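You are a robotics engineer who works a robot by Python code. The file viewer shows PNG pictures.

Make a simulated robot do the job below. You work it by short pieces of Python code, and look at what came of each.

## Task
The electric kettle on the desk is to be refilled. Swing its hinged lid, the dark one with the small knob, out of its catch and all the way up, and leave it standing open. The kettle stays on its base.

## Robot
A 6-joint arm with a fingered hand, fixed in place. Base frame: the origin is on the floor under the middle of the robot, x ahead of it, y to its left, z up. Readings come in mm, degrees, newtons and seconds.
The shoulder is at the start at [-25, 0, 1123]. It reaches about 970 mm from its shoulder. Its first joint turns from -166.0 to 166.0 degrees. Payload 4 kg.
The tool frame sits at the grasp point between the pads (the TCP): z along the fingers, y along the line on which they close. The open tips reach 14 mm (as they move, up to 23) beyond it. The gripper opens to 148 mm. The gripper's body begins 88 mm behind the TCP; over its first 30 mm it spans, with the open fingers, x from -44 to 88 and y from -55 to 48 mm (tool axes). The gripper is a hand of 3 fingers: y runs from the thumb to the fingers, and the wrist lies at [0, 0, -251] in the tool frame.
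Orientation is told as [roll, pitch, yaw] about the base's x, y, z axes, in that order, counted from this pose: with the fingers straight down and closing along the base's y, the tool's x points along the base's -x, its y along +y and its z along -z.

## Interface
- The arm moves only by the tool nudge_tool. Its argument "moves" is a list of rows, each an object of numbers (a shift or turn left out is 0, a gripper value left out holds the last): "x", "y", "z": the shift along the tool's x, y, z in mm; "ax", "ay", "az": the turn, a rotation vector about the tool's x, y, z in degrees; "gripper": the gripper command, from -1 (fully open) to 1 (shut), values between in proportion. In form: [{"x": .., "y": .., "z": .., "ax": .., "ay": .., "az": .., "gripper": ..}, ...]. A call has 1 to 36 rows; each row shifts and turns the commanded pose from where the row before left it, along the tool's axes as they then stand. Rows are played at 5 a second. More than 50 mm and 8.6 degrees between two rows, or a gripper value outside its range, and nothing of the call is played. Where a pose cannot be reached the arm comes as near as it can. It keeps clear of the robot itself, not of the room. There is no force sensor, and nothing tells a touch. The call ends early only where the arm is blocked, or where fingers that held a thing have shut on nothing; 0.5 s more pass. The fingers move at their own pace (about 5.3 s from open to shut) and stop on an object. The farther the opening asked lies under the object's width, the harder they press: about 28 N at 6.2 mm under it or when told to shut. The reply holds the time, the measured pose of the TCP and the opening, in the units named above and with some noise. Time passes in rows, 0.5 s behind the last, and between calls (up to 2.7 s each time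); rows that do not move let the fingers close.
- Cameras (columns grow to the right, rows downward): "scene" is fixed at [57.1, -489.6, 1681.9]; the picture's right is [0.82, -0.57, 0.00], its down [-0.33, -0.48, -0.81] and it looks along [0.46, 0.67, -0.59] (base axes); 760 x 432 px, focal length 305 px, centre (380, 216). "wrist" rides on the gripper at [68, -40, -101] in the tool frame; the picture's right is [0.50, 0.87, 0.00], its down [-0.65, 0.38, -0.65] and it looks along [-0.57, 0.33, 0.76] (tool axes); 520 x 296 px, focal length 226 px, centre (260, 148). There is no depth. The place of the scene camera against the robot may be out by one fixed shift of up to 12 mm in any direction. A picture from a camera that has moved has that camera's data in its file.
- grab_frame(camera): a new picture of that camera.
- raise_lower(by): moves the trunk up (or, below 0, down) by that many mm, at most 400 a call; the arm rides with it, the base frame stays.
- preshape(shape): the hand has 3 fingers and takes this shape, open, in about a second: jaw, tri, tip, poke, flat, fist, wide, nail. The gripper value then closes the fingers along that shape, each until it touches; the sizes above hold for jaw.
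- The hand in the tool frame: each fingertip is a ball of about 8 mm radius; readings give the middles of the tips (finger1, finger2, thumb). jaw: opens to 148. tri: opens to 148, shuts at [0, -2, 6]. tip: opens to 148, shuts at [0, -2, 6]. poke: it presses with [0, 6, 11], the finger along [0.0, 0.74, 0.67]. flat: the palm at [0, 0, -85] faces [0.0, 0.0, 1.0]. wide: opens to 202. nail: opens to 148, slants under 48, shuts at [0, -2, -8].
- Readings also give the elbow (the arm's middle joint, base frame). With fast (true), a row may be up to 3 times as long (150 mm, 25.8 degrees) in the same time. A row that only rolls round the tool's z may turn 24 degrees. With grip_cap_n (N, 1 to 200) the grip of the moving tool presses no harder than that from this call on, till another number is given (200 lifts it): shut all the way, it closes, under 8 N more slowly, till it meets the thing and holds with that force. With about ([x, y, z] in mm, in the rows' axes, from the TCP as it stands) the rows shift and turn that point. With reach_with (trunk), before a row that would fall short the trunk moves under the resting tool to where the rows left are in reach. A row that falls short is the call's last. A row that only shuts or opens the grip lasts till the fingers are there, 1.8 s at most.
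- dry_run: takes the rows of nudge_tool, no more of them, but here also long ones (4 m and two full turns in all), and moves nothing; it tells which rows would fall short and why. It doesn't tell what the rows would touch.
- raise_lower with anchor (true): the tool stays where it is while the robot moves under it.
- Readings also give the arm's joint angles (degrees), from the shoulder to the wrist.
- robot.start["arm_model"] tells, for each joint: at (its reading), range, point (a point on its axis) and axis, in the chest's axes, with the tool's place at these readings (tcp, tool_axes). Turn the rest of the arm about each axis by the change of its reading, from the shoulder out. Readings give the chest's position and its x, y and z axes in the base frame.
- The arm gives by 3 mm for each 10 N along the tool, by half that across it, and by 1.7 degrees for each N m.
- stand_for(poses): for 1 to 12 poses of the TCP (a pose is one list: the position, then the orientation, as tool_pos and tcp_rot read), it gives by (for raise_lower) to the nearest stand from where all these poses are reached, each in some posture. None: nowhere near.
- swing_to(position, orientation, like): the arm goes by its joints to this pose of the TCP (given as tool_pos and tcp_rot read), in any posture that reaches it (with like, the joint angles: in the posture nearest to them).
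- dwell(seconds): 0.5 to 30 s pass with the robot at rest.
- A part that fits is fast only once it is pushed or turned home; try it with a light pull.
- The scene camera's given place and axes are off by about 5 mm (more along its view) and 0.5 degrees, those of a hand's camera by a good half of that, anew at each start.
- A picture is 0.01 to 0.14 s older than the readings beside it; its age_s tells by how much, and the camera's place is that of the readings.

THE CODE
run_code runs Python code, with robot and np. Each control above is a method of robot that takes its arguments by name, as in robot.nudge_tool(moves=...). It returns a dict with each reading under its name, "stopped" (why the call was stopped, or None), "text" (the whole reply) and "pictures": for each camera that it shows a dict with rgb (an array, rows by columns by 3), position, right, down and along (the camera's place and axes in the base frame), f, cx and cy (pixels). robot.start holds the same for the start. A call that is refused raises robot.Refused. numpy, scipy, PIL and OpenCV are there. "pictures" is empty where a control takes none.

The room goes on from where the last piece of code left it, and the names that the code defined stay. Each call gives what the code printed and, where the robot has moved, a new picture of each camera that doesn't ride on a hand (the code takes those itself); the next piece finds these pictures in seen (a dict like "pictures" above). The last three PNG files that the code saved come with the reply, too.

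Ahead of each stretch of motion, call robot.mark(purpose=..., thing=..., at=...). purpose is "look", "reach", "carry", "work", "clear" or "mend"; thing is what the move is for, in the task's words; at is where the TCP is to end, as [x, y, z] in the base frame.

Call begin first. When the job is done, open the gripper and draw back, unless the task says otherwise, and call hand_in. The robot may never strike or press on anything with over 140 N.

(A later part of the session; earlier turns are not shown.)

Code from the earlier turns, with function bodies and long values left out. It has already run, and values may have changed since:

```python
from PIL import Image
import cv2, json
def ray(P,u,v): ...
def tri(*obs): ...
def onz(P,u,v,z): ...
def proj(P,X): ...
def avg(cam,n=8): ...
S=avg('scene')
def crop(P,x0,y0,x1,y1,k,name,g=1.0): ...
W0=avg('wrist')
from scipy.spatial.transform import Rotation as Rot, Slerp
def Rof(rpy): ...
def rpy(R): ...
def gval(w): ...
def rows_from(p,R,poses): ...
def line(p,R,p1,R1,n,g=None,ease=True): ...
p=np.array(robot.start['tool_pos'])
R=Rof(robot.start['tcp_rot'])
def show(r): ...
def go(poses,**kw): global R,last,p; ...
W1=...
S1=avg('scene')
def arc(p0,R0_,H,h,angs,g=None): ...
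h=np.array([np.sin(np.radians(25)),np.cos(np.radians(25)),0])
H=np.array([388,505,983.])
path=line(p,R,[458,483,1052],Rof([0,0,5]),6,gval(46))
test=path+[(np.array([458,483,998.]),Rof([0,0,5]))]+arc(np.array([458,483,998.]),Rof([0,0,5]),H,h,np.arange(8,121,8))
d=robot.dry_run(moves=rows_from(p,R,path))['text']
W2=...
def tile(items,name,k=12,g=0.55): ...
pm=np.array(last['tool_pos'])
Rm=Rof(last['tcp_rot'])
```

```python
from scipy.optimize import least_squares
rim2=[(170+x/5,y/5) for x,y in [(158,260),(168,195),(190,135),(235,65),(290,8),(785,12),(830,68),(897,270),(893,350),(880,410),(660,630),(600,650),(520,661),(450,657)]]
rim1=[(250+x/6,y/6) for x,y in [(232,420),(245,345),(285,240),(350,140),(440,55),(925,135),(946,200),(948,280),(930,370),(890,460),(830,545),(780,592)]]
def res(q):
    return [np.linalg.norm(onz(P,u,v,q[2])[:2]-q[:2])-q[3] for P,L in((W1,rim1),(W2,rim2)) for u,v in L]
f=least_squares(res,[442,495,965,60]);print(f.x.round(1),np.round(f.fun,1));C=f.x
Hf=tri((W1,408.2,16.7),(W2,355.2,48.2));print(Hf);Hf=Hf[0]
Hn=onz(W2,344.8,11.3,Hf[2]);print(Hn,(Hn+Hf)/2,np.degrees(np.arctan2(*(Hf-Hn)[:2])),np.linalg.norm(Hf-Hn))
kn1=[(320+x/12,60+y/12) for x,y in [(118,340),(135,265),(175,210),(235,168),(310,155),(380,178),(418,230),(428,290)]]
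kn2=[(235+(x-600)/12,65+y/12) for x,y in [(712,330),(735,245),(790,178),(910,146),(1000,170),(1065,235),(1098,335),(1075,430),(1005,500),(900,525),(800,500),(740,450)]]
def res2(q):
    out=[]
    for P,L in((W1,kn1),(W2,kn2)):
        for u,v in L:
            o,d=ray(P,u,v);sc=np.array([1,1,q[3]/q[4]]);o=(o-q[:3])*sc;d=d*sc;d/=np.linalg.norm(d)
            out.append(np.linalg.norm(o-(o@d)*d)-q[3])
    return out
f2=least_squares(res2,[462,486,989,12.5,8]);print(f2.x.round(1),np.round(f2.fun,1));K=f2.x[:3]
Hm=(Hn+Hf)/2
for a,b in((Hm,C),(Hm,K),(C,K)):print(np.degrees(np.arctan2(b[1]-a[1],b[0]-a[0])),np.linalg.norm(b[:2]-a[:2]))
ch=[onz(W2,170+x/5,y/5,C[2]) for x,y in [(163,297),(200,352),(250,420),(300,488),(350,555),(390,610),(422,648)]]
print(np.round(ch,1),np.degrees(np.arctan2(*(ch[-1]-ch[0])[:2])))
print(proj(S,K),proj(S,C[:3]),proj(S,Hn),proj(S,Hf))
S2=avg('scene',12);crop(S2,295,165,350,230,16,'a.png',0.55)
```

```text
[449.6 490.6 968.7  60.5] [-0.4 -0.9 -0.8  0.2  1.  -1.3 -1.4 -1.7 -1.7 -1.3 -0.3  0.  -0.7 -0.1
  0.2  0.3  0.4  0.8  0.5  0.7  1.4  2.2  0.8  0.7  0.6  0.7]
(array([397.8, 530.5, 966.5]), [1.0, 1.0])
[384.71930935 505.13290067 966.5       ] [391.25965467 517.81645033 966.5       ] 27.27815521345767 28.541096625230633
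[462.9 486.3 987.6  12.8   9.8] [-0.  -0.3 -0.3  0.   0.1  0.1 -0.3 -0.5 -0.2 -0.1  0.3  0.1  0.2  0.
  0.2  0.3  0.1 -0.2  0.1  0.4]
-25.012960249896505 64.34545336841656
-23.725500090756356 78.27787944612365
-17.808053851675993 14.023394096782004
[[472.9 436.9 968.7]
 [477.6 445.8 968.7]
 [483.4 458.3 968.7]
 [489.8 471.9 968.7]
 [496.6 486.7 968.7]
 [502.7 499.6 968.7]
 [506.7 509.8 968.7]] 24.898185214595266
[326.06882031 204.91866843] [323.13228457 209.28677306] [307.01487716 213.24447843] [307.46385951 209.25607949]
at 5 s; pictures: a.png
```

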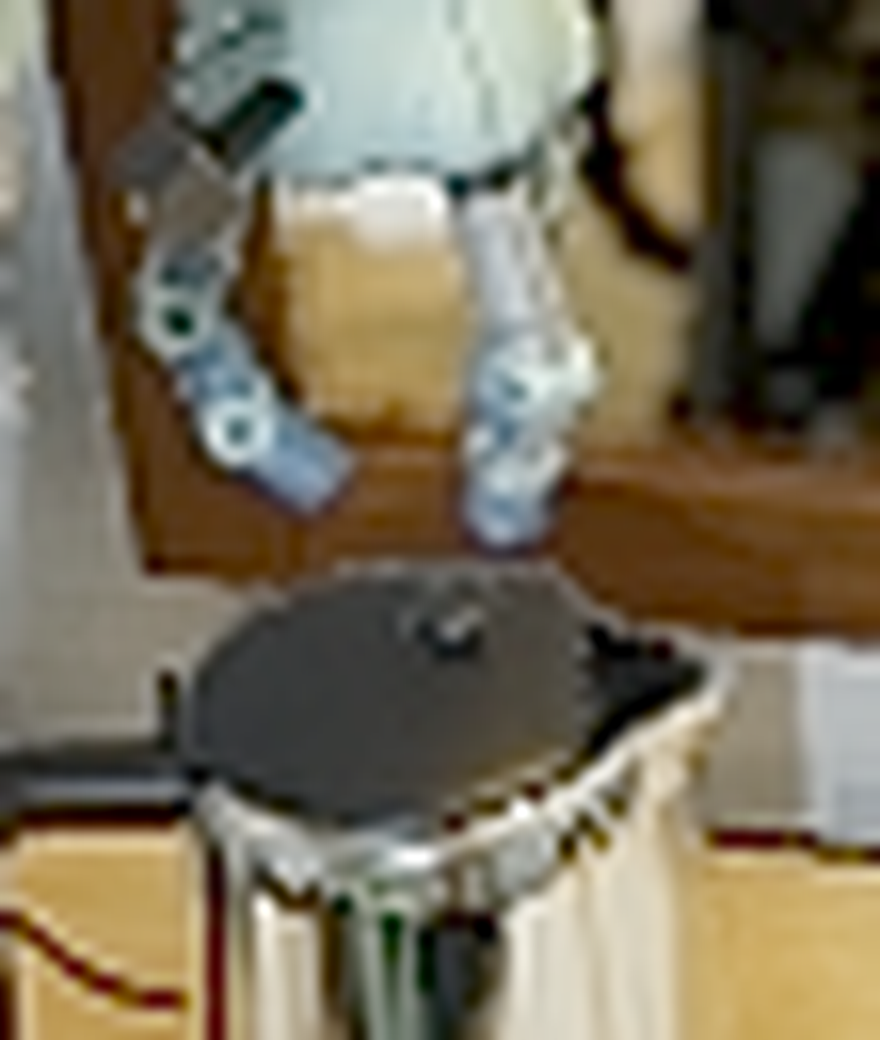

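```python
feat={'A':[(0,638,199),(1,399,117)],'D':[(0,382,108),(1,32,128)],'G1':[(0,595,225),(1,373,175),(2,179,38)],'G3':[(0,624,238),(2,253,78)],'G4':[(0,624,334),(1,524,306)],'G5':[(0,470,358),(1,369,385),(2,97,309)]}
Ws=[W0,W1,W2]
def sub(P,u,v):
    g=P['rgb'][:,:,2].copy();c=np.array([[[u-.5,v-.5]]],np.float32)
    cv2.cornerSubPix(g,c,(3,3),(-1,-1),(3,40,0.01));return c[0,0]+.5
F={k:[(i,*sub(Ws[i],x/2,y/2)) for i,x,y in L] for k,L in feat.items()}
for k,L in F.items():print(k,np.round(L,1).tolist(),tri(*[(Ws[i],u,v) for i,u,v in L]))
def adj(P,e):
    M=np.array([P['right'],P['down'],P['along']]).T;Q=dict(P)
    Q['position']=P['position']+M@e[:3];M=M@Rot.from_rotvec(e[3:6],degrees=True).as_matrix()
    Q['right'],Q['down'],Q['along']=M.T;return Q
rims={1:rim1,2:rim2};kns={1:kn1,2:kn2};hends=[(1,1,408.2,16.7),(2,1,355.2,48.2),(2,-1,344.8,11.3)]
def BA(q):
    e=q[:6];V=[adj(P,e) for P in Ws];out=list(e[:3]/1.8)+list(e[3:]/0.2)
    cx,cy,cz,rr,yaw,dk,kz,ka,kc,dh,hz,hl=q[6:18]
    s_=np.array([np.cos(np.radians(yaw)),np.sin(np.radians(yaw)),0]);h_=np.array([-s_[1],s_[0],0])
    for j,(k,L) in enumerate(F.items()):
        X=q[18+3*j:21+3*j]
        for i,u,v in L: out+=list((proj(V[i],X)-[u,v])/0.6)
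    for i,L in rims.items(): out+=[(np.linalg.norm(onz(V[i],u,v,cz)[:2]-[cx,cy])-rr)/0.8 for u,v in L]
    Kc=np.array([cx,cy,kz])+dk*s_
    for i,L in kns.items():
        for u,v in L:
            o,d=ray(V[i],u,v);sc=np.array([1,1,ka/kc]);o=(o-Kc)*sc;d=d*sc;d/=np.linalg.norm(d);out.append((np.linalg.norm(o-(o@d)*d)-ka)/0.5)
    for i,sg,u,v in hends: out+=list((proj(V[i],np.array([cx,cy,hz])-dh*s_+sg*hl*h_)-[u,v])/0.7)
    return np.array(out)
q0=np.r_[np.zeros(6),449.6,490.6,968,60,-25,14,988,12.8,9,64,966,14,np.concatenate([tri(*[(Ws[i],u,v) for i,u,v in L])[0] for L in F.values()])]
fb=least_squares(BA,q0);print(fb.x[:18].round(2),fb.x[18:].reshape(-1,3).round(1),np.round(fb.fun,1))
print(np.sqrt(np.diag(np.linalg.inv(fb.jac.T@fb.jac)))[:18].round(2))
```

```text
A [[0.0, 319.2, 99.5], [1.0, 199.9, 57.9]] (array([542.7, 295.2, 761.1]), [0.8, 0.8])
D [[0.0, 190.4, 54.8], [1.0, 15.6, 64.5]] (array([605.8, -62.9, 762.1]), [0.8, 0.8])
G1 [[0.0, 296.8, 112.0], [1.0, 186.2, 87.1], [2.0, 89.1, 19.0]] (array([608.9, 265. , 759. ]), [1.0, 1.1, 0.7])
G3 [[0.0, 312.0, 119.0], [2.0, 126.0, 38.8]] (array([606. , 319.9, 759.8]), [0.7, 0.7])
G4 [[0.0, 312.2, 167.2], [1.0, 262.6, 152.4]] (array([769.6, 450.9, 760.4]), [1.6, 1.6])
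G5 [[0.0, 234.4, 180.0], [1.0, 184.9, 193.4], [2.0, 48.8, 155.1]] (array([974. , 235.7, 762.1]), [1.2, 2.0, 0.9])
[ 7.70000e-01 -2.43000e+00 -2.11000e+00  1.70000e-01  2.70000e-01
  6.00000e-02  4.41850e+02  4.87070e+02  9.79500e+02  5.73300e+01
 -2.55300e+01  1.26100e+01  1.00063e+03  1.18600e+01  8.97000e+00
  6.08100e+01  9.75780e+02  1.37500e+01] [[537.6 297.3 758.8]
 [602.2 -62.2 757.6]
 [603.2 266.4 758.9]
 [599.5 320.4 760.4]
 [764.2 453.6 758.1]
 [967.9 237.9 760. ]] [ 0.4 -1.3 -1.2  0.9  1.4  0.3 -0.   0.   0.  -0.   0.  -0.  -0.   0.
  0.1  0.  -0.5  0.2  0.3  0.   0.  -0.  -0.   0.   0.1 -0.5  0.   0.3
  0.1 -0.3 -0.3  0.6  0.2 -0.2 -0.2 -0.8 -0.6  0.5  1.6 -0.7 -0.7 -1.
 -1.  -0.5  0.6  0.9 -0.8 -0.1  0.2  0.2  0.3  0.1 -0.4 -0.2  0.6  1.5
  0.1  0.1  0.1  0.2  0.1 -0.4 -0.4  0.3  0.5  0.6 -0.2 -0.5 -0.4 -0.2
  0.3 -0.1  0.  -0.4 -0.   0.2  0.1 -0.3  0.2  0.7  0.3 -0.3 -0.3  0.1
 -0.1  0. ]
[0.97 1.42 1.52 0.15 0.14 0.14 1.87 1.09 3.52 0.92 1.11 0.4  3.21 0.29
 1.69 1.32 4.91 0.49]
at 5 s; pictures: none, as the robot has not moved
```

```python
tile([(W2,185,80,235,130),(W2,235,145,285,195),(W2,283,80,333,130)],'a.png',k=9,g=0.8)
ft=np.mean([robot.grab_frame(camera='wrist').get('fingertips',last['fingertips']) for _ in range(10)],0);print(ft)
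rs=[robot.grab_frame(camera='wrist') for _ in range(10)];print(rs[0].keys())
print(np.std([r['pictures']['wrist']['position'] for r in rs],0),np.std([r['pictures']['wrist']['along'] for r in rs],0))
pm=np.mean([r['tool_pos'] for r in rs],0);Rm=Rof(np.mean([r['tcp_rot'] for r in rs],0));print(pm,rpy(Rm))
print(Rm.T@(W2['position']-pm))
tips=[pm+Rm@f for f in ft]
for V in (W2,adj(W2,fb.x[:6])): print([proj(V,X).round(1) for X in tips])
```

```text
[[ 26.1  15.7   6.1]
 [-26.6  15.1   6.9]
 [ -0.1 -31.3   6.1]]
dict_keys(['stopped', 'text', 'taken', 'pictures'])
[5.68434189e-14 0.00000000e+00 2.27373675e-13] [0.00000000e+00 5.55111512e-17 1.11022302e-16]
Traceback (most recent call last):
  File "code11", line 6, in <module>
    pm=np.mean([r['tool_pos'] for r in rs],0);Rm=Rof(np.mean([r['tcp_rot'] for r in rs],0));print(pm,rpy(Rm))
                ~^^^^^^^^^^^^
KeyError: 'tool_pos'
at 5 s; pictures: a.png
```

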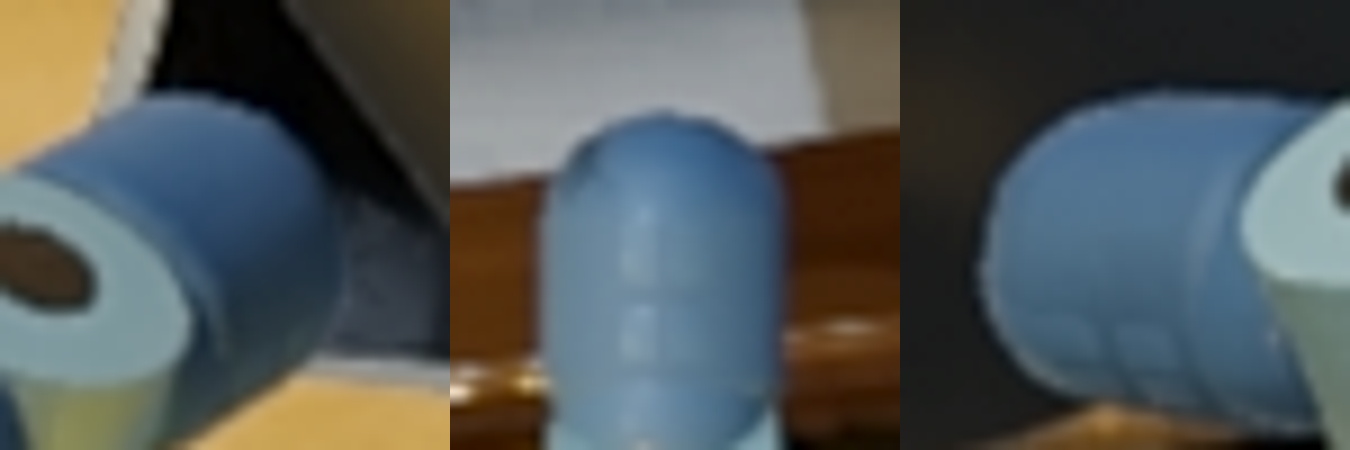

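```python
np.set_printoptions(suppress=True,linewidth=150)
pm=np.array(last['tool_pos']);Rm=Rof(last['tcp_rot']);tips=[pm+Rm@f for f in ft]
print(Rm.T@(W2['position']-pm))
tipobs=[(307,108.5),(258.7,169.5),(208,108)]
Wtip=W2
def views(q):
    n=len(Ws);return [adj(adj(P,q[:6]),q[len(q)-6*n+6*i:len(q)-6*n+6*i+6]) for i,P in enumerate(Ws)]
def BA(q):
    e=q[:6];V=views(q);out=list(e[:3]/1.8)+list(e[3:]/0.25)
    out+=list((q[-6*len(Ws):].reshape(-1,6)/[.4,.4,.4,.08,.08,.08]).ravel())
    for X,o in zip(tips,tipobs): out+=list((proj(adj(Wtip,e),X)-o)/[0.9,1.6])
    cx,cy,cz,rr,yaw,dk,kz,ka,kc,dh,hz,hl=q[6:18]
    s_=np.array([np.cos(np.radians(yaw)),np.sin(np.radians(yaw)),0]);h_=np.array([-s_[1],s_[0],0])
    for j,(k,L) in enumerate(F.items()):
        X=q[18+3*j:21+3*j]
        for i,u,v in L: out+=list((proj(V[i],X)-[u,v])/0.6)
    for i,L in rims.items(): out+=[(np.linalg.norm(onz(V[i],u,v,cz)[:2]-[cx,cy])-rr)/0.8 for u,v in L]
    Kc=np.array([cx,cy,kz])+dk*s_
    for i,L in kns.items():
        for u,v in L:
            o,d=ray(V[i],u,v);sc=np.array([1,1,ka/kc]);o=(o-Kc)*sc;d=d*sc;d/=np.linalg.norm(d);out.append((np.linalg.norm(o-(o@d)*d)-ka)/0.5)
    for i,sg,u,v in hends: out+=list((proj(V[i],np.array([cx,cy,hz])-dh*s_+sg*hl*h_)-[u,v])/0.7)
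    return np.array(out)
def fit():
    global fb,K,H,h,sd
    fb=least_squares(BA,np.r_[q0,np.zeros(6*len(Ws))]);q=fb.x
    print(q[:18].round(2),'\n',np.sqrt(np.diag(np.linalg.inv(fb.jac.T@fb.jac)))[:18].round(2),fb.cost,q[-6*len(Ws):].round(2))
    sd=np.array([np.cos(np.radians(q[10])),np.sin(np.radians(q[10])),0]);h=np.array([-sd[1],sd[0],0])
    K=np.array([q[6],q[7],q[12]])+q[11]*sd;H=np.array([q[6],q[7],q[16]])-q[15]*sd;print('K',K.round(1),'H',H.round(1))
fit()
```

```text
[  69.45961197  -38.85443562 -101.05372401]
[ -0.6   -0.11  -0.12   0.2    0.25   0.1  445.8  487.81 977.13  58.02 -25.53  12.79 998.5   12.     9.03  61.49 973.49  13.91] 
 [0.5  0.67 1.11 0.19 0.18 0.18 1.36 1.25 3.23 0.88 1.12 0.41 2.89 0.28 1.69 1.29 4.72 0.49] 11.960415967728032 [ 0.02 -0.03  0.    0.02  0.01 -0.    0.31  0.16 -0.26 -0.02  0.05  0.02 -0.31 -0.24  0.16  0.03 -0.03 -0.01]
K [457.3 482.3 998.5] H [390.3 514.3 973.5]
at 5 s; pictures: none, as the robot has not moved
```

```python
p=np.array(last['tool_pos']);R=Rof(last['tcp_rot'])
robot.mark(purpose='reach',thing="the small knob of the kettle's lid",at=[458,482.5,1004])
go(line(p,R,[458,482.5,1004],Rof([0,0,5]),5,gval(46)))
W3=avg('wrist');print({k:v for k,v in W3.items() if k!='rgb'})
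crop(W3,0,0,520,296,2,'a.png',0.8)
crop(W3,170,0,410,190,5,'b.png',0.6)
tile([(W3,235,100,285,160),(W3,355,25,405,85)],'c.png')
V3=adj(W3,fb.x[:6]);print(proj(V3,K),proj(V3,H+14*h),proj(V3,H-14*h))
```

```text
{'stopped': None, 't': 6.0, 'tool_pos': [458.2, 483.6, 1003.1], 'tcp_rot': [0.0, -0.1, 4.8], 'grip_width': 45.6, 'fingertips': [[26.1, 15.7, 6.1], [-26.6, 15.1, 6.9], [-0.1, -31.3, 6.1]], 'joint angles': [-46.4, 52.5, 0.0, 44.3, -5.9, 78.0, -47.4], 'elbow': [219.5, 231.2, 1290.0], 'chest position': [-54.0, 0.2, 1127.5]}
{'position': array([ 392.6,  436.6, 1104.7]), 'right': array([-0.57  ,  0.8217, -0.0039]), 'down': array([0.6207, 0.4337, 0.6532]), 'along': array([ 0.5384,  0.3699, -0.7571]), 'f': 226.3, 'cx': 260.0, 'cy': 148.0, 'age_s': 0.029}
[261.83346668 132.96369819] [381.30148707  74.8901138 ] [371.16333392  30.21076418]
at 6 s; pictures: scene, a.png, b.png, c.png
```

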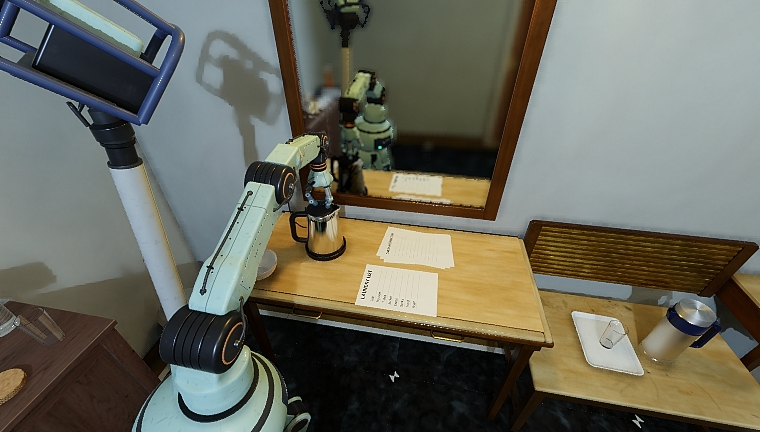

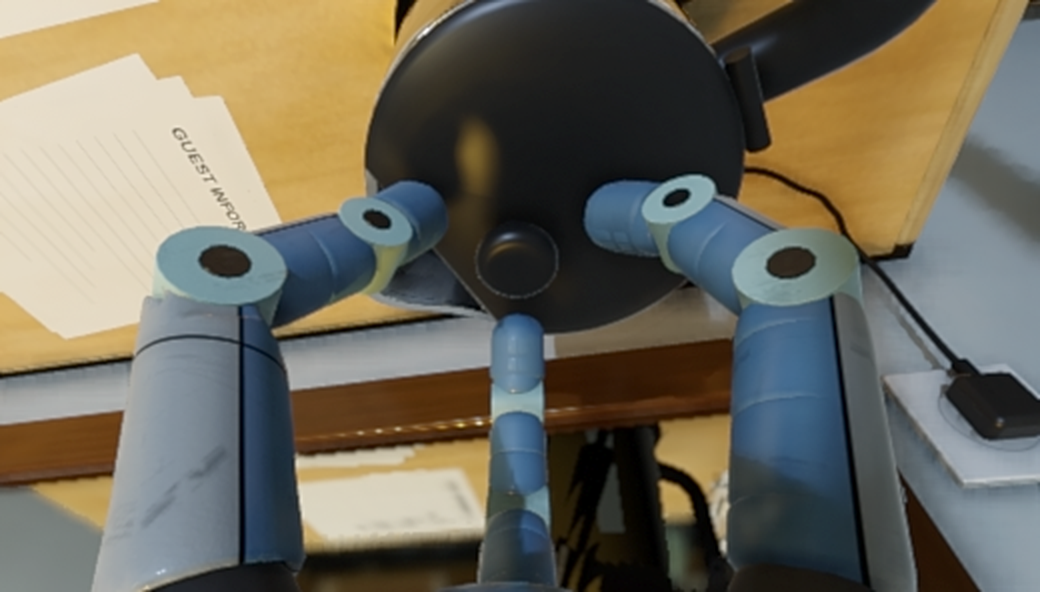

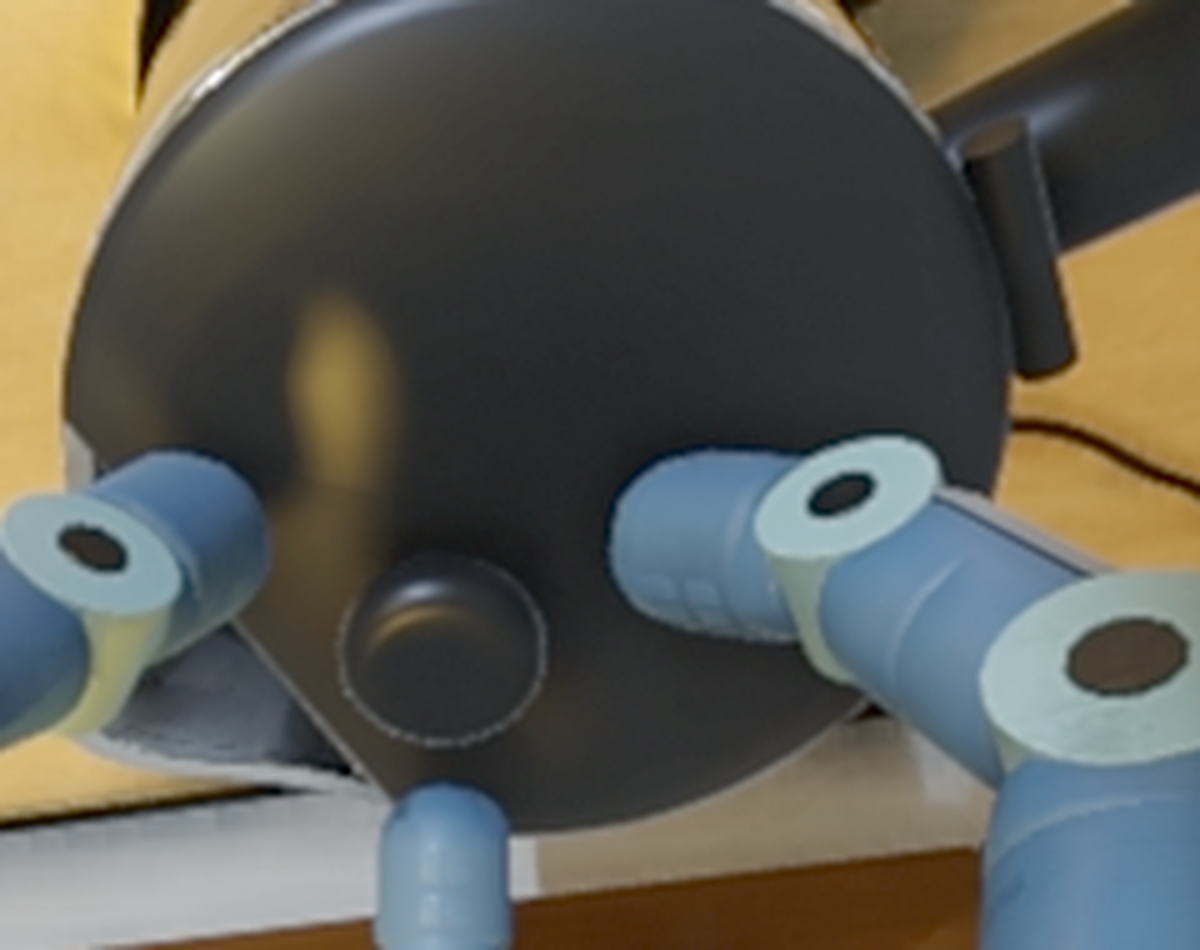

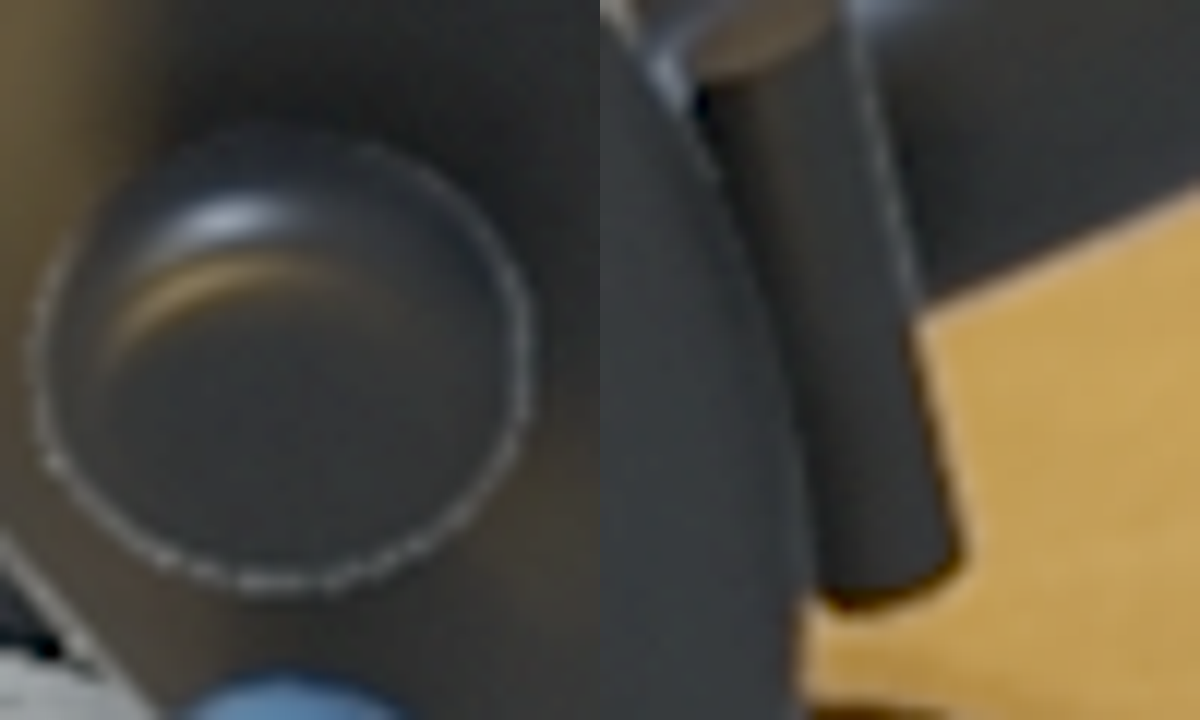

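```python
reads=[([421.5,31.3,1238.6],[0.1,0.1,0.1]),([450.4,399.7,1103.4],[0,-0.2,-22]),([458.7,482.2,1051.2],[-0.1,-0.1,5.0]),(last['tool_pos'],last['tcp_rot'])]
raw=[W0,W1,W2,W3]
for P,(a,b) in zip(raw,reads): print((Rof(b).T@(P['position']-a)).round(1),(Rof(b).T@P['along']).round(3),(Rof(b).T@P['right']).round(3))
camT=np.array([68.4,-39.5,-101])
def fixpos(P,a,b):
    Q=dict(P);Q['position']=0.35*P['position']+0.65*(np.array(a)+Rof(b)@camT);return Q
Ws=[fixpos(P,*r) for P,r in zip(raw,reads)]
Wtip=dict(W2);Wtip['position']=np.array(reads[2][0])+Rof(reads[2][1])@camT
rims[3]=[(170+x/5,y/5) for x,y in [(64,400),(74,320),(102,240),(150,160),(230,78),(325,10),(780,10),(860,68),(930,140),(1010,400),(1002,470),(850,722),(760,778),(660,816),(560,832)]]
kns[3]=[(235+x/12,100+y/12) for x,y in [(35,365),(65,250),(150,160),(290,126),(400,155),(485,232),(528,350),(505,460),(430,540),(290,586),(165,560),(60,465)]]
hends=hends[:3]+[(3,1,355+287/12,25+570/12),(3,-1,170+994/5,140/5)]
for k,xy in dict(G1=(137,53),G3=(222,96),G5=(62,339)).items(): F[k]=[o for o in F[k] if o[0]!=3]+[(3,*sub(W3,xy[0]/2,xy[1]/2))]
fit();print(np.round(fb.fun,1))
print(Rof(last['tcp_rot']).T@(K-last['tool_pos']))
```

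```text
[  69.2  -39.6 -100.6] [-0.569  0.324  0.756] [0.498 0.867 0.004]
[ 68.  -38.7 -99.4] [-0.567  0.326  0.757] [0.5   0.866 0.001]
[  69.5  -38.9 -101.1] [-0.568  0.327  0.756] [0.499 0.867 0.   ]
[  69.1  -41.3 -101.7] [-0.566  0.324  0.758] [0.499 0.867 0.003]
[  0.83  -0.23   0.32   0.28   0.09  -0.02 445.89 488.15 975.7   58.31 -25.43  12.82 997.    12.05   8.92  61.63 972.55  13.8 ] 
 [0.47 0.64 1.08 0.17 0.16 0.17 0.96 0.81 1.93 0.55 0.72 0.32 1.75 0.19 0.94 0.79 2.64 0.29] 15.111829589575946 [ 0.02 -0.04 -0.    0.02  0.01 -0.   -0.    0.13 -0.11 -0.03  0.    0.   -0.21 -0.47 -0.01  0.07 -0.05  0.02  0.2   0.39  0.12 -0.04  0.05 -0.03]
K [457.5 482.6 997. ] H [390.2 514.6 972.5]
[ 0.5 -0.1  0.2  1.1  0.4 -0.1  0.1 -0.1 -0.   0.3  0.1 -0.  -0.   0.3 -0.3 -0.3  0.   0.  -0.5 -1.2 -0.   0.8 -0.7  0.2  0.5  1.   0.3 -0.4  0.6
 -0.3  0.5  0.7 -0.5 -1.3  0.   0.2  0.  -0.  -0.   0.   0.  -0.1 -0.   0.1  0.   0.  -0.1  0.2  0.1 -0.1  0.  -0.  -0.  -0.   0.  -0.1 -0.   0.1
  0.1 -0.3  0.   0.2  0.1 -0.1 -0.3  0.4 -0.3 -0.4  0.4  0.2 -0.2 -0.8 -0.6  0.5  1.7 -0.6 -0.6 -1.  -1.  -0.6  0.6  0.9 -0.8 -0.1  0.2  0.2  0.3
  0.  -0.5 -0.3  0.4  1.3 -0.2 -0.2 -0.2 -0.  -0.2  0.1  0.1  0.2  0.1  0.6  0.2 -0.3 -0.3 -0.3 -0.   1.4  0.6  0.1 -0.6 -0.  -0.6 -0.6  0.   0.3
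  0.5 -0.1 -0.2 -0.4 -0.4  0.2 -0.2 -0.1 -0.4  0.   0.4  0.3 -0.   0.5  0.9 -0.1 -0.1  0.5  0.6  0.4 -0.2 -0.2 -0.1 -0.4 -0.4 -0.2  0.1  0.1 -0.1
 -0.1  0.1 -0.   0.5  0.3 -0.1 -0.2 -0.3]
[ 0.82350053 -0.88834539  6.10220048]
at 6 s; pictures: none, as the robot has not moved
```

```python
p=np.array([458.2,483.2,1003.2]);R=Rof([0,-0.1,4.9])
robot.mark(purpose='reach',thing="the small knob of the kettle's lid",at=[457.7,482.8,1001])
tg=np.array([457.7,482.8,1001.])
go([(tg,R,gval(46)),(tg,R,1.0)],grip_cap_n=16)
print(last['text'])
W4=avg('wrist',4);S4=avg('scene',10)
crop(W4,0,0,520,296,2,'a.png',0.7)
crop(S4,270,160,380,280,8,'b.png',0.7)
```

```text
{'stopped': None, 't': 8.1, 'tool_pos': [457.0, 482.5, 1000.7], 'tcp_rot': [0.1, 0.0, 4.8], 'grip_width': 18.8, 'fingertips': [[13.7, 9.0, 4.7], [-13.3, 6.9, 4.4], [-0.6, -13.5, 5.2]], 'joint angles': [-46.4, 52.3, 0.0, 45.2, -5.7, 77.3, -47.4], 'elbow': [219.8, 232.7, 1293.2], 'chest position': [-54.3, 0.2, 1127.5]}
t: 8.1
tool_pos: [457.0, 482.5, 1000.7]
tcp_rot: [0.1, 0.0, 4.8]
grip_width: 18.8
shape: jaw
fingertips: [[13.7, 9.0, 4.7], [-13.3, 6.9, 4.4], [-0.6, -13.5, 5.2]]
joint angles: [-46.4, 52.3, 0.0, 45.2, -5.7, 77.3, -47.4]
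elbow: [219.8, 232.7, 1293.2]
joints allow a turn about the tool's z of: [220.0, -120.0]
trunk travel left (down, up): [-273.0, 44.0]
chest position: [-54.3, 0.2, 1127.5]
chest axes: [[0.991, 0.0, -0.1341], [0.0, 1.0, 0.0], [0.1341, 0.0, 0.991]]
at 8 s; pictures: scene, a.png, b.png
```

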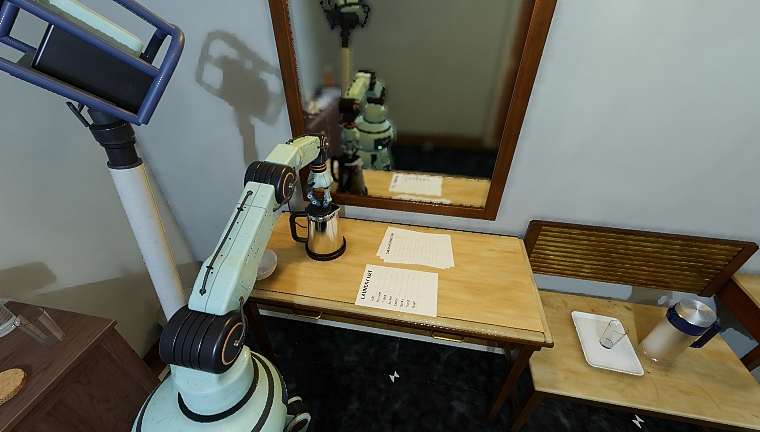

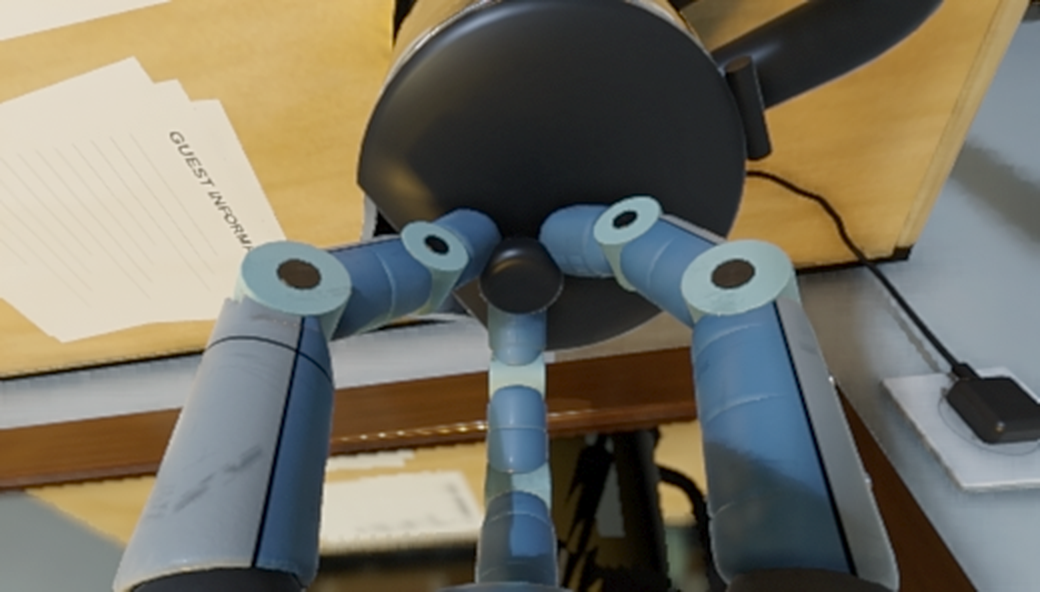

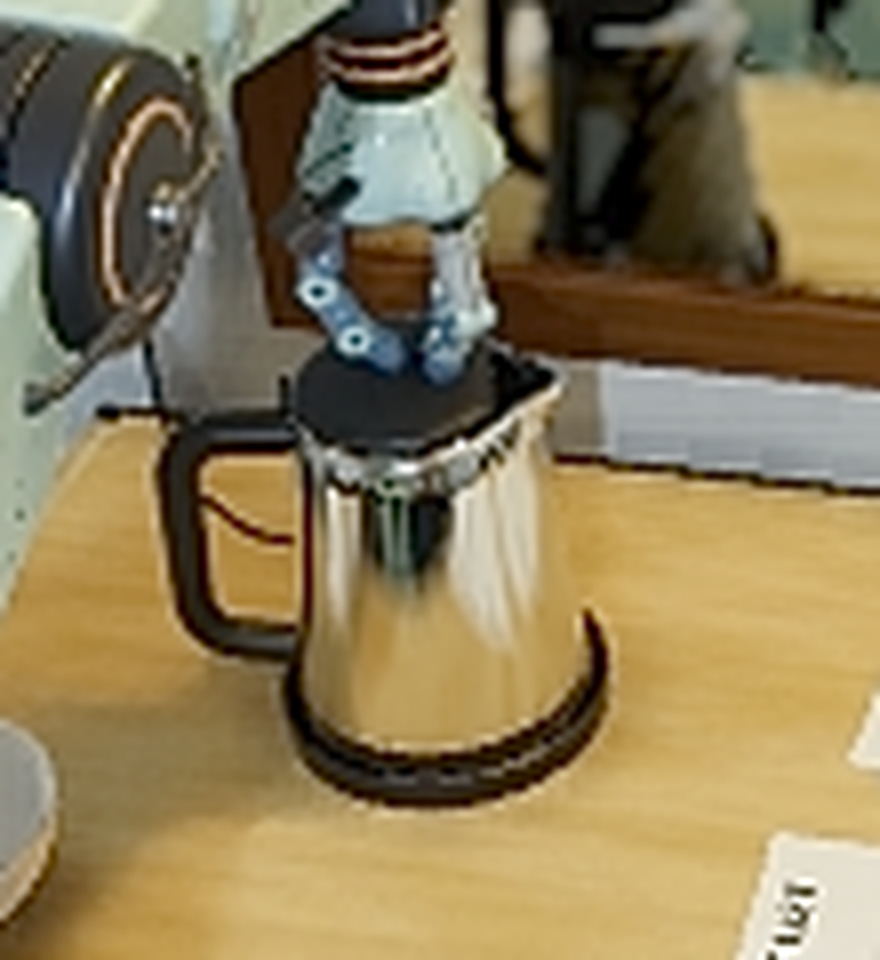

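```python
pg=np.array([457.4,482.7,1000.8]);Rg=Rof([0.05,-0.05,4.85]);p,R=pg.copy(),Rg.copy()
print(robot.dry_run(moves=rows_from(p,R,arc(pg,Rg,H,h,np.arange(5,116,5))))['text'])
path=arc(pg,Rg,H,h,[2,5,9,14,19,25,31,36,40])
robot.mark(purpose='work',thing="the kettle's hinged lid",at=path[-1][0].round(1).tolist())
go(path)
def look():
    Wn=avg('wrist',4);Sn=avg('scene',10)
    im=cv2.resize((255*(Wn['rgb']/255.)**0.7).astype(np.uint8),None,fx=2,fy=2,interpolation=cv2.INTER_CUBIC)
    V=adj(fixpos(Wn,last['tool_pos'],last['tcp_rot']),fb.x[:6])
    for X in (H+13.8*h,H-13.8*h):
        cv2.circle(im,tuple(int(round(c)) for c in 2*proj(V,X)),3,(255,0,0),-1)
    Image.fromarray(im).save('a.png')
    tile([(S1,275,160,360,270),(Sn,275,160,360,270)],'b.png',k=8,g=0.7)
    return Wn,Sn
W5,S5=look();r5=last
```

```text
would fall short: row 23 (row 23: joint 5 at its end (1 is at the shoulder); short by 6.0 mm and 5.0 degrees; no clear posture reaches the last pose from here; it does with the tool turned by [5.0, 14.0, 3.0] degrees about the base axes; with reach_with the robot looks for a place from which the rows are in reach)
fingertips at the last pose, as now bent (base frame): [[349.0, 534.0, 1016.0], [344.0, 550.0, 1037.0], [334.0, 527.0, 1037.0]]
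{'stopped': None, 't': 10.4, 'tool_pos': [424.1, 497.4, 1042.0], 'tcp_rot': [-23.0, -33.6, 12.1], 'grip_width': 18.9, 'fingertips': [[13.8, 8.4, 3.9], [-12.2, 7.0, 4.5], [-0.6, -13.5, 5.2]], 'joint angles': [-63.2, 46.3, 0.0, 63.1, -49.4, 73.6, -14.4], 'elbow': [138.9, 266.0, 1333.6], 'chest position': [-54.3, 0.1, 1127.5]}
at 10 s; pictures: scene, a.png, b.png
```

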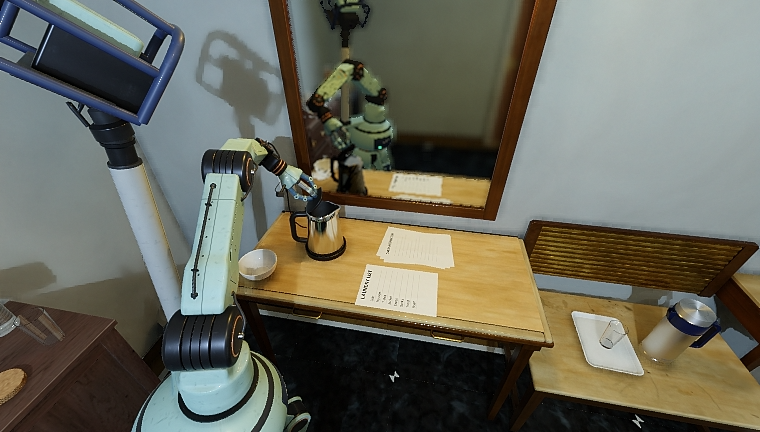

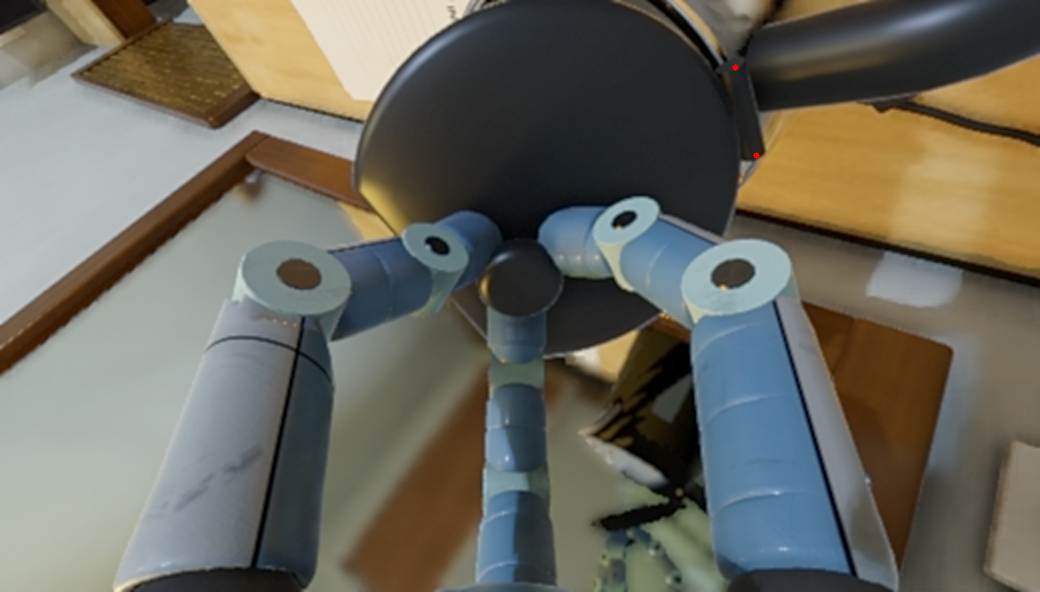

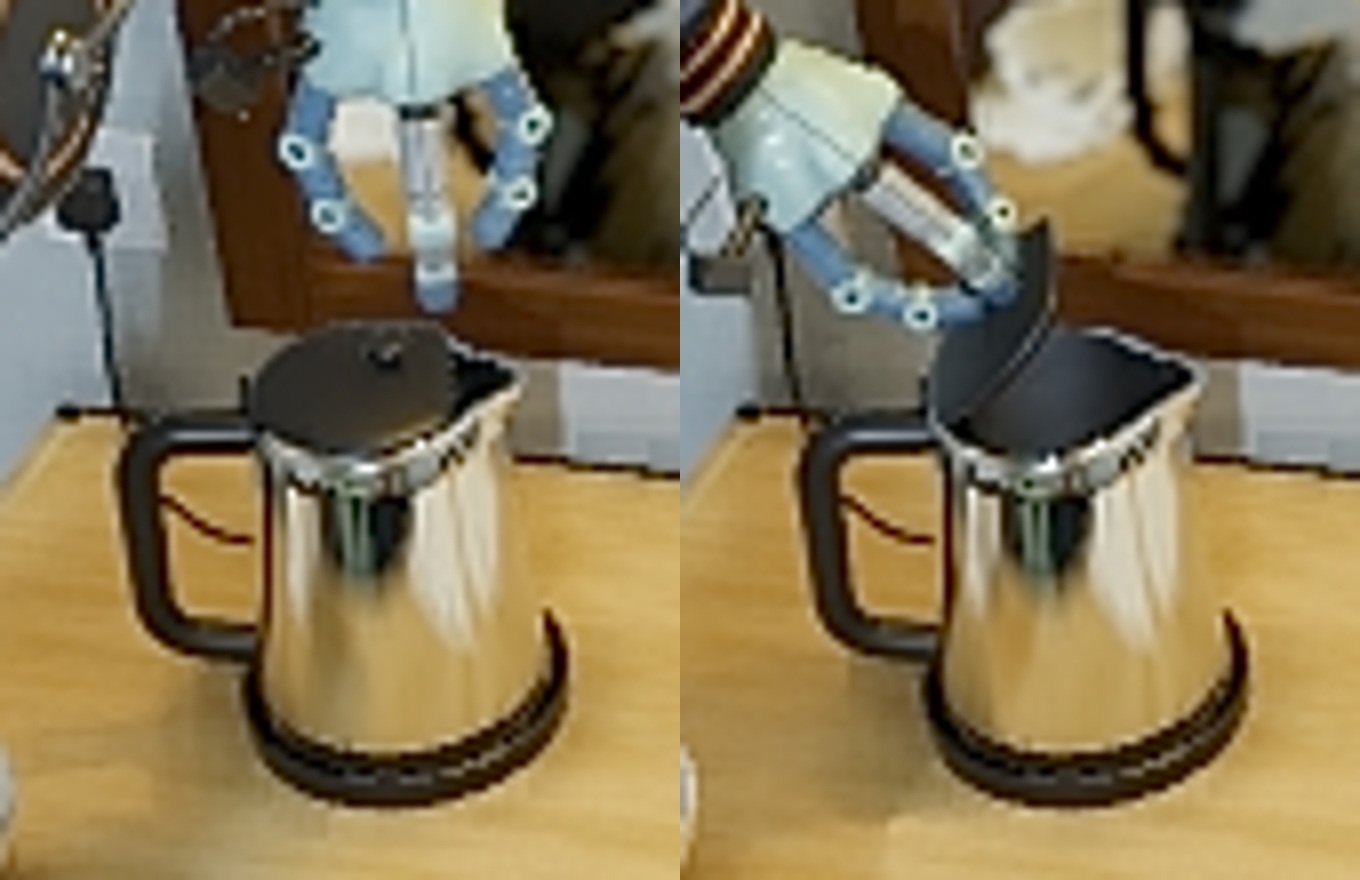

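```python
path=arc(pg,Rg,H,h,[44,50,56,62,68,74,78])
robot.mark(purpose='work',thing="the kettle's hinged lid",at=path[-1][0].round(1).tolist())
go(path);print(path[-1][0])
W6,S6=look();r6=last
def shift(A,B,box):
    x0,y0,x1,y1=box
    a=cv2.cvtColor(A['rgb'],cv2.COLOR_RGB2GRAY).astype(np.float32);b=cv2.cvtColor(B['rgb'],cv2.COLOR_RGB2GRAY).astype(np.float32)
    M=np.array([[1,0,x0],[0,1,y0]],np.float32)
    cc,M=cv2.findTransformECC(a[y0:y1,x0:x1].copy(),b,M,cv2.MOTION_TRANSLATION,(3,100,1e-5),None,1)
    return (M[:,2]-[x0,y0]).round(2),round(cc,3)
def moved(Sn): print('handle',shift(S5,Sn,(286,220,303,244)),'spout',shift(S5,Sn,(329,201,345,220)),'base',shift(S5,Sn,(303,245,349,264)))
moved(S1);moved(S6)
```

```text
{'stopped': None, 't': 12.3, 'tool_pos': [379.6, 519.7, 1051.7], 'tcp_rot': [-66.4, -57.5, 44.7], 'grip_width': 18.2, 'fingertips': [[13.8, 8.4, 3.9], [-11.8, 7.7, 5.4], [-0.6, -13.5, 5.2]], 'joint angles': [-73.6, 58.4, 0.0, 64.6, -81.0, 93.8, 6.7], 'elbow': [92.6, 326.7, 1273.9], 'chest position': [-53.8, -0.1, 1127.5]}
[ 379.24335383  519.85378635 1051.16499716]
handle (array([-0.09, -0.06]), 0.99) spout (array([-0.03,  0.07]), 0.97) base (array([-0.  ,  0.01]), 0.988)
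handle (array([-0.09, -0.04]), 0.994) spout (array([-0.16, -0.04]), 0.974) base (array([-0.02, -0.01]), 0.995)
at 12 s; pictures: scene, a.png, b.png
```

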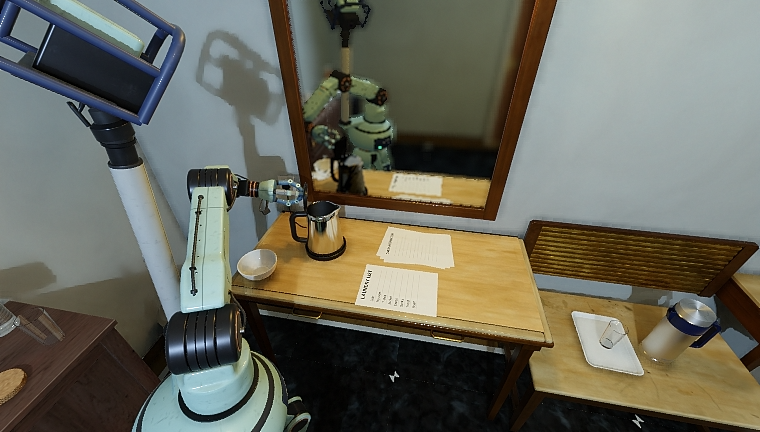

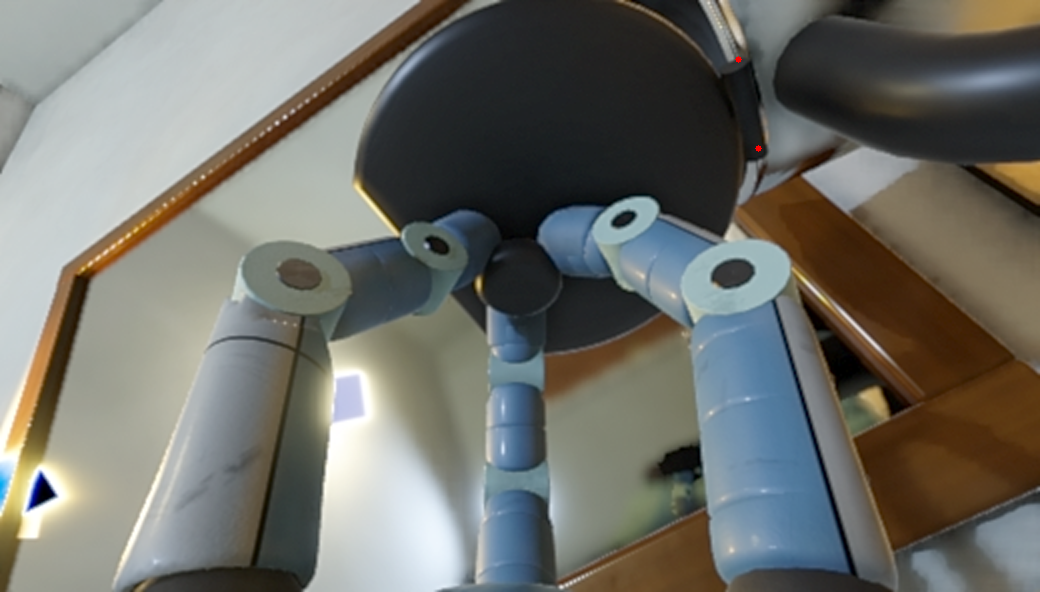

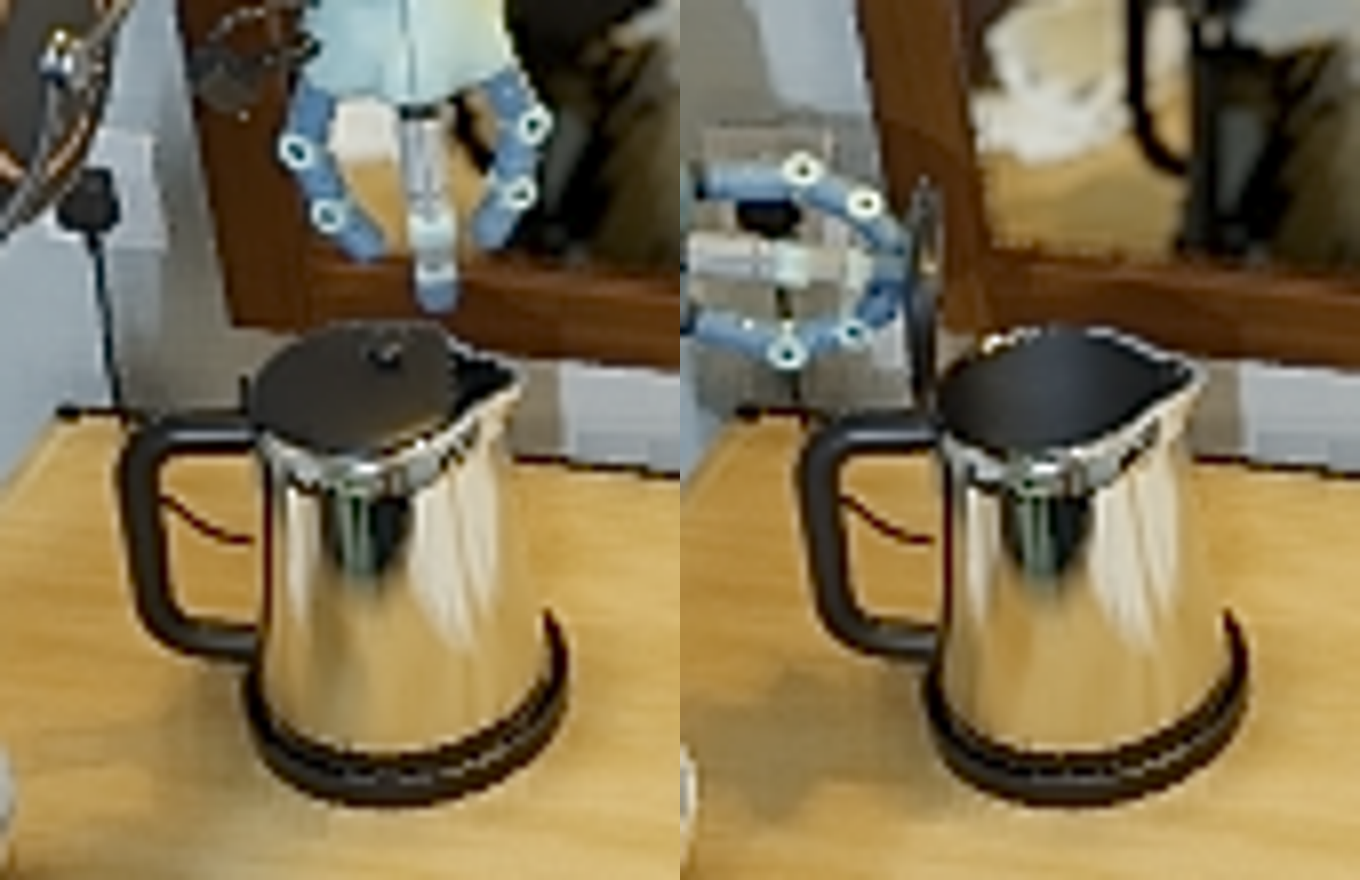

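```python
path=arc(pg,Rg,H,h,[82,86,90])
robot.mark(purpose='work',thing="the kettle's hinged lid",at=path[-1][0].round(1).tolist())
go(path);print(path[-1][0])
W7,S7=look();r7=last;moved(S7)
tile([(W6,165,40,325,190),(W7,165,40,325,190)],'c.png',k=4)
```

```text
{'stopped': None, 't': 13.3, 'tool_pos': [364.4, 526.9, 1049.0], 'tcp_rot': [-89.4, -59.9, 64.1], 'grip_width': 18.2, 'fingertips': [[11.3, 6.5, 2.8], [-12.4, 5.6, 5.0], [-0.3, -15.3, 5.7]], 'joint angles': [-74.9, 65.1, 0.0, 61.2, -89.3, 102.3, 9.0], 'elbow': [83.0, 343.9, 1233.6], 'chest position': [-54.1, -0.2, 1127.5]}
[ 364.72159041  526.75708277 1046.91650244]
handle (array([-1.83, -0.68]), 0.895) spout (array([-3.42, -0.97]), 0.888) base (array([-0.26, -0.24]), 0.957)
at 13 s; pictures: scene, a.png, b.png, c.png
```

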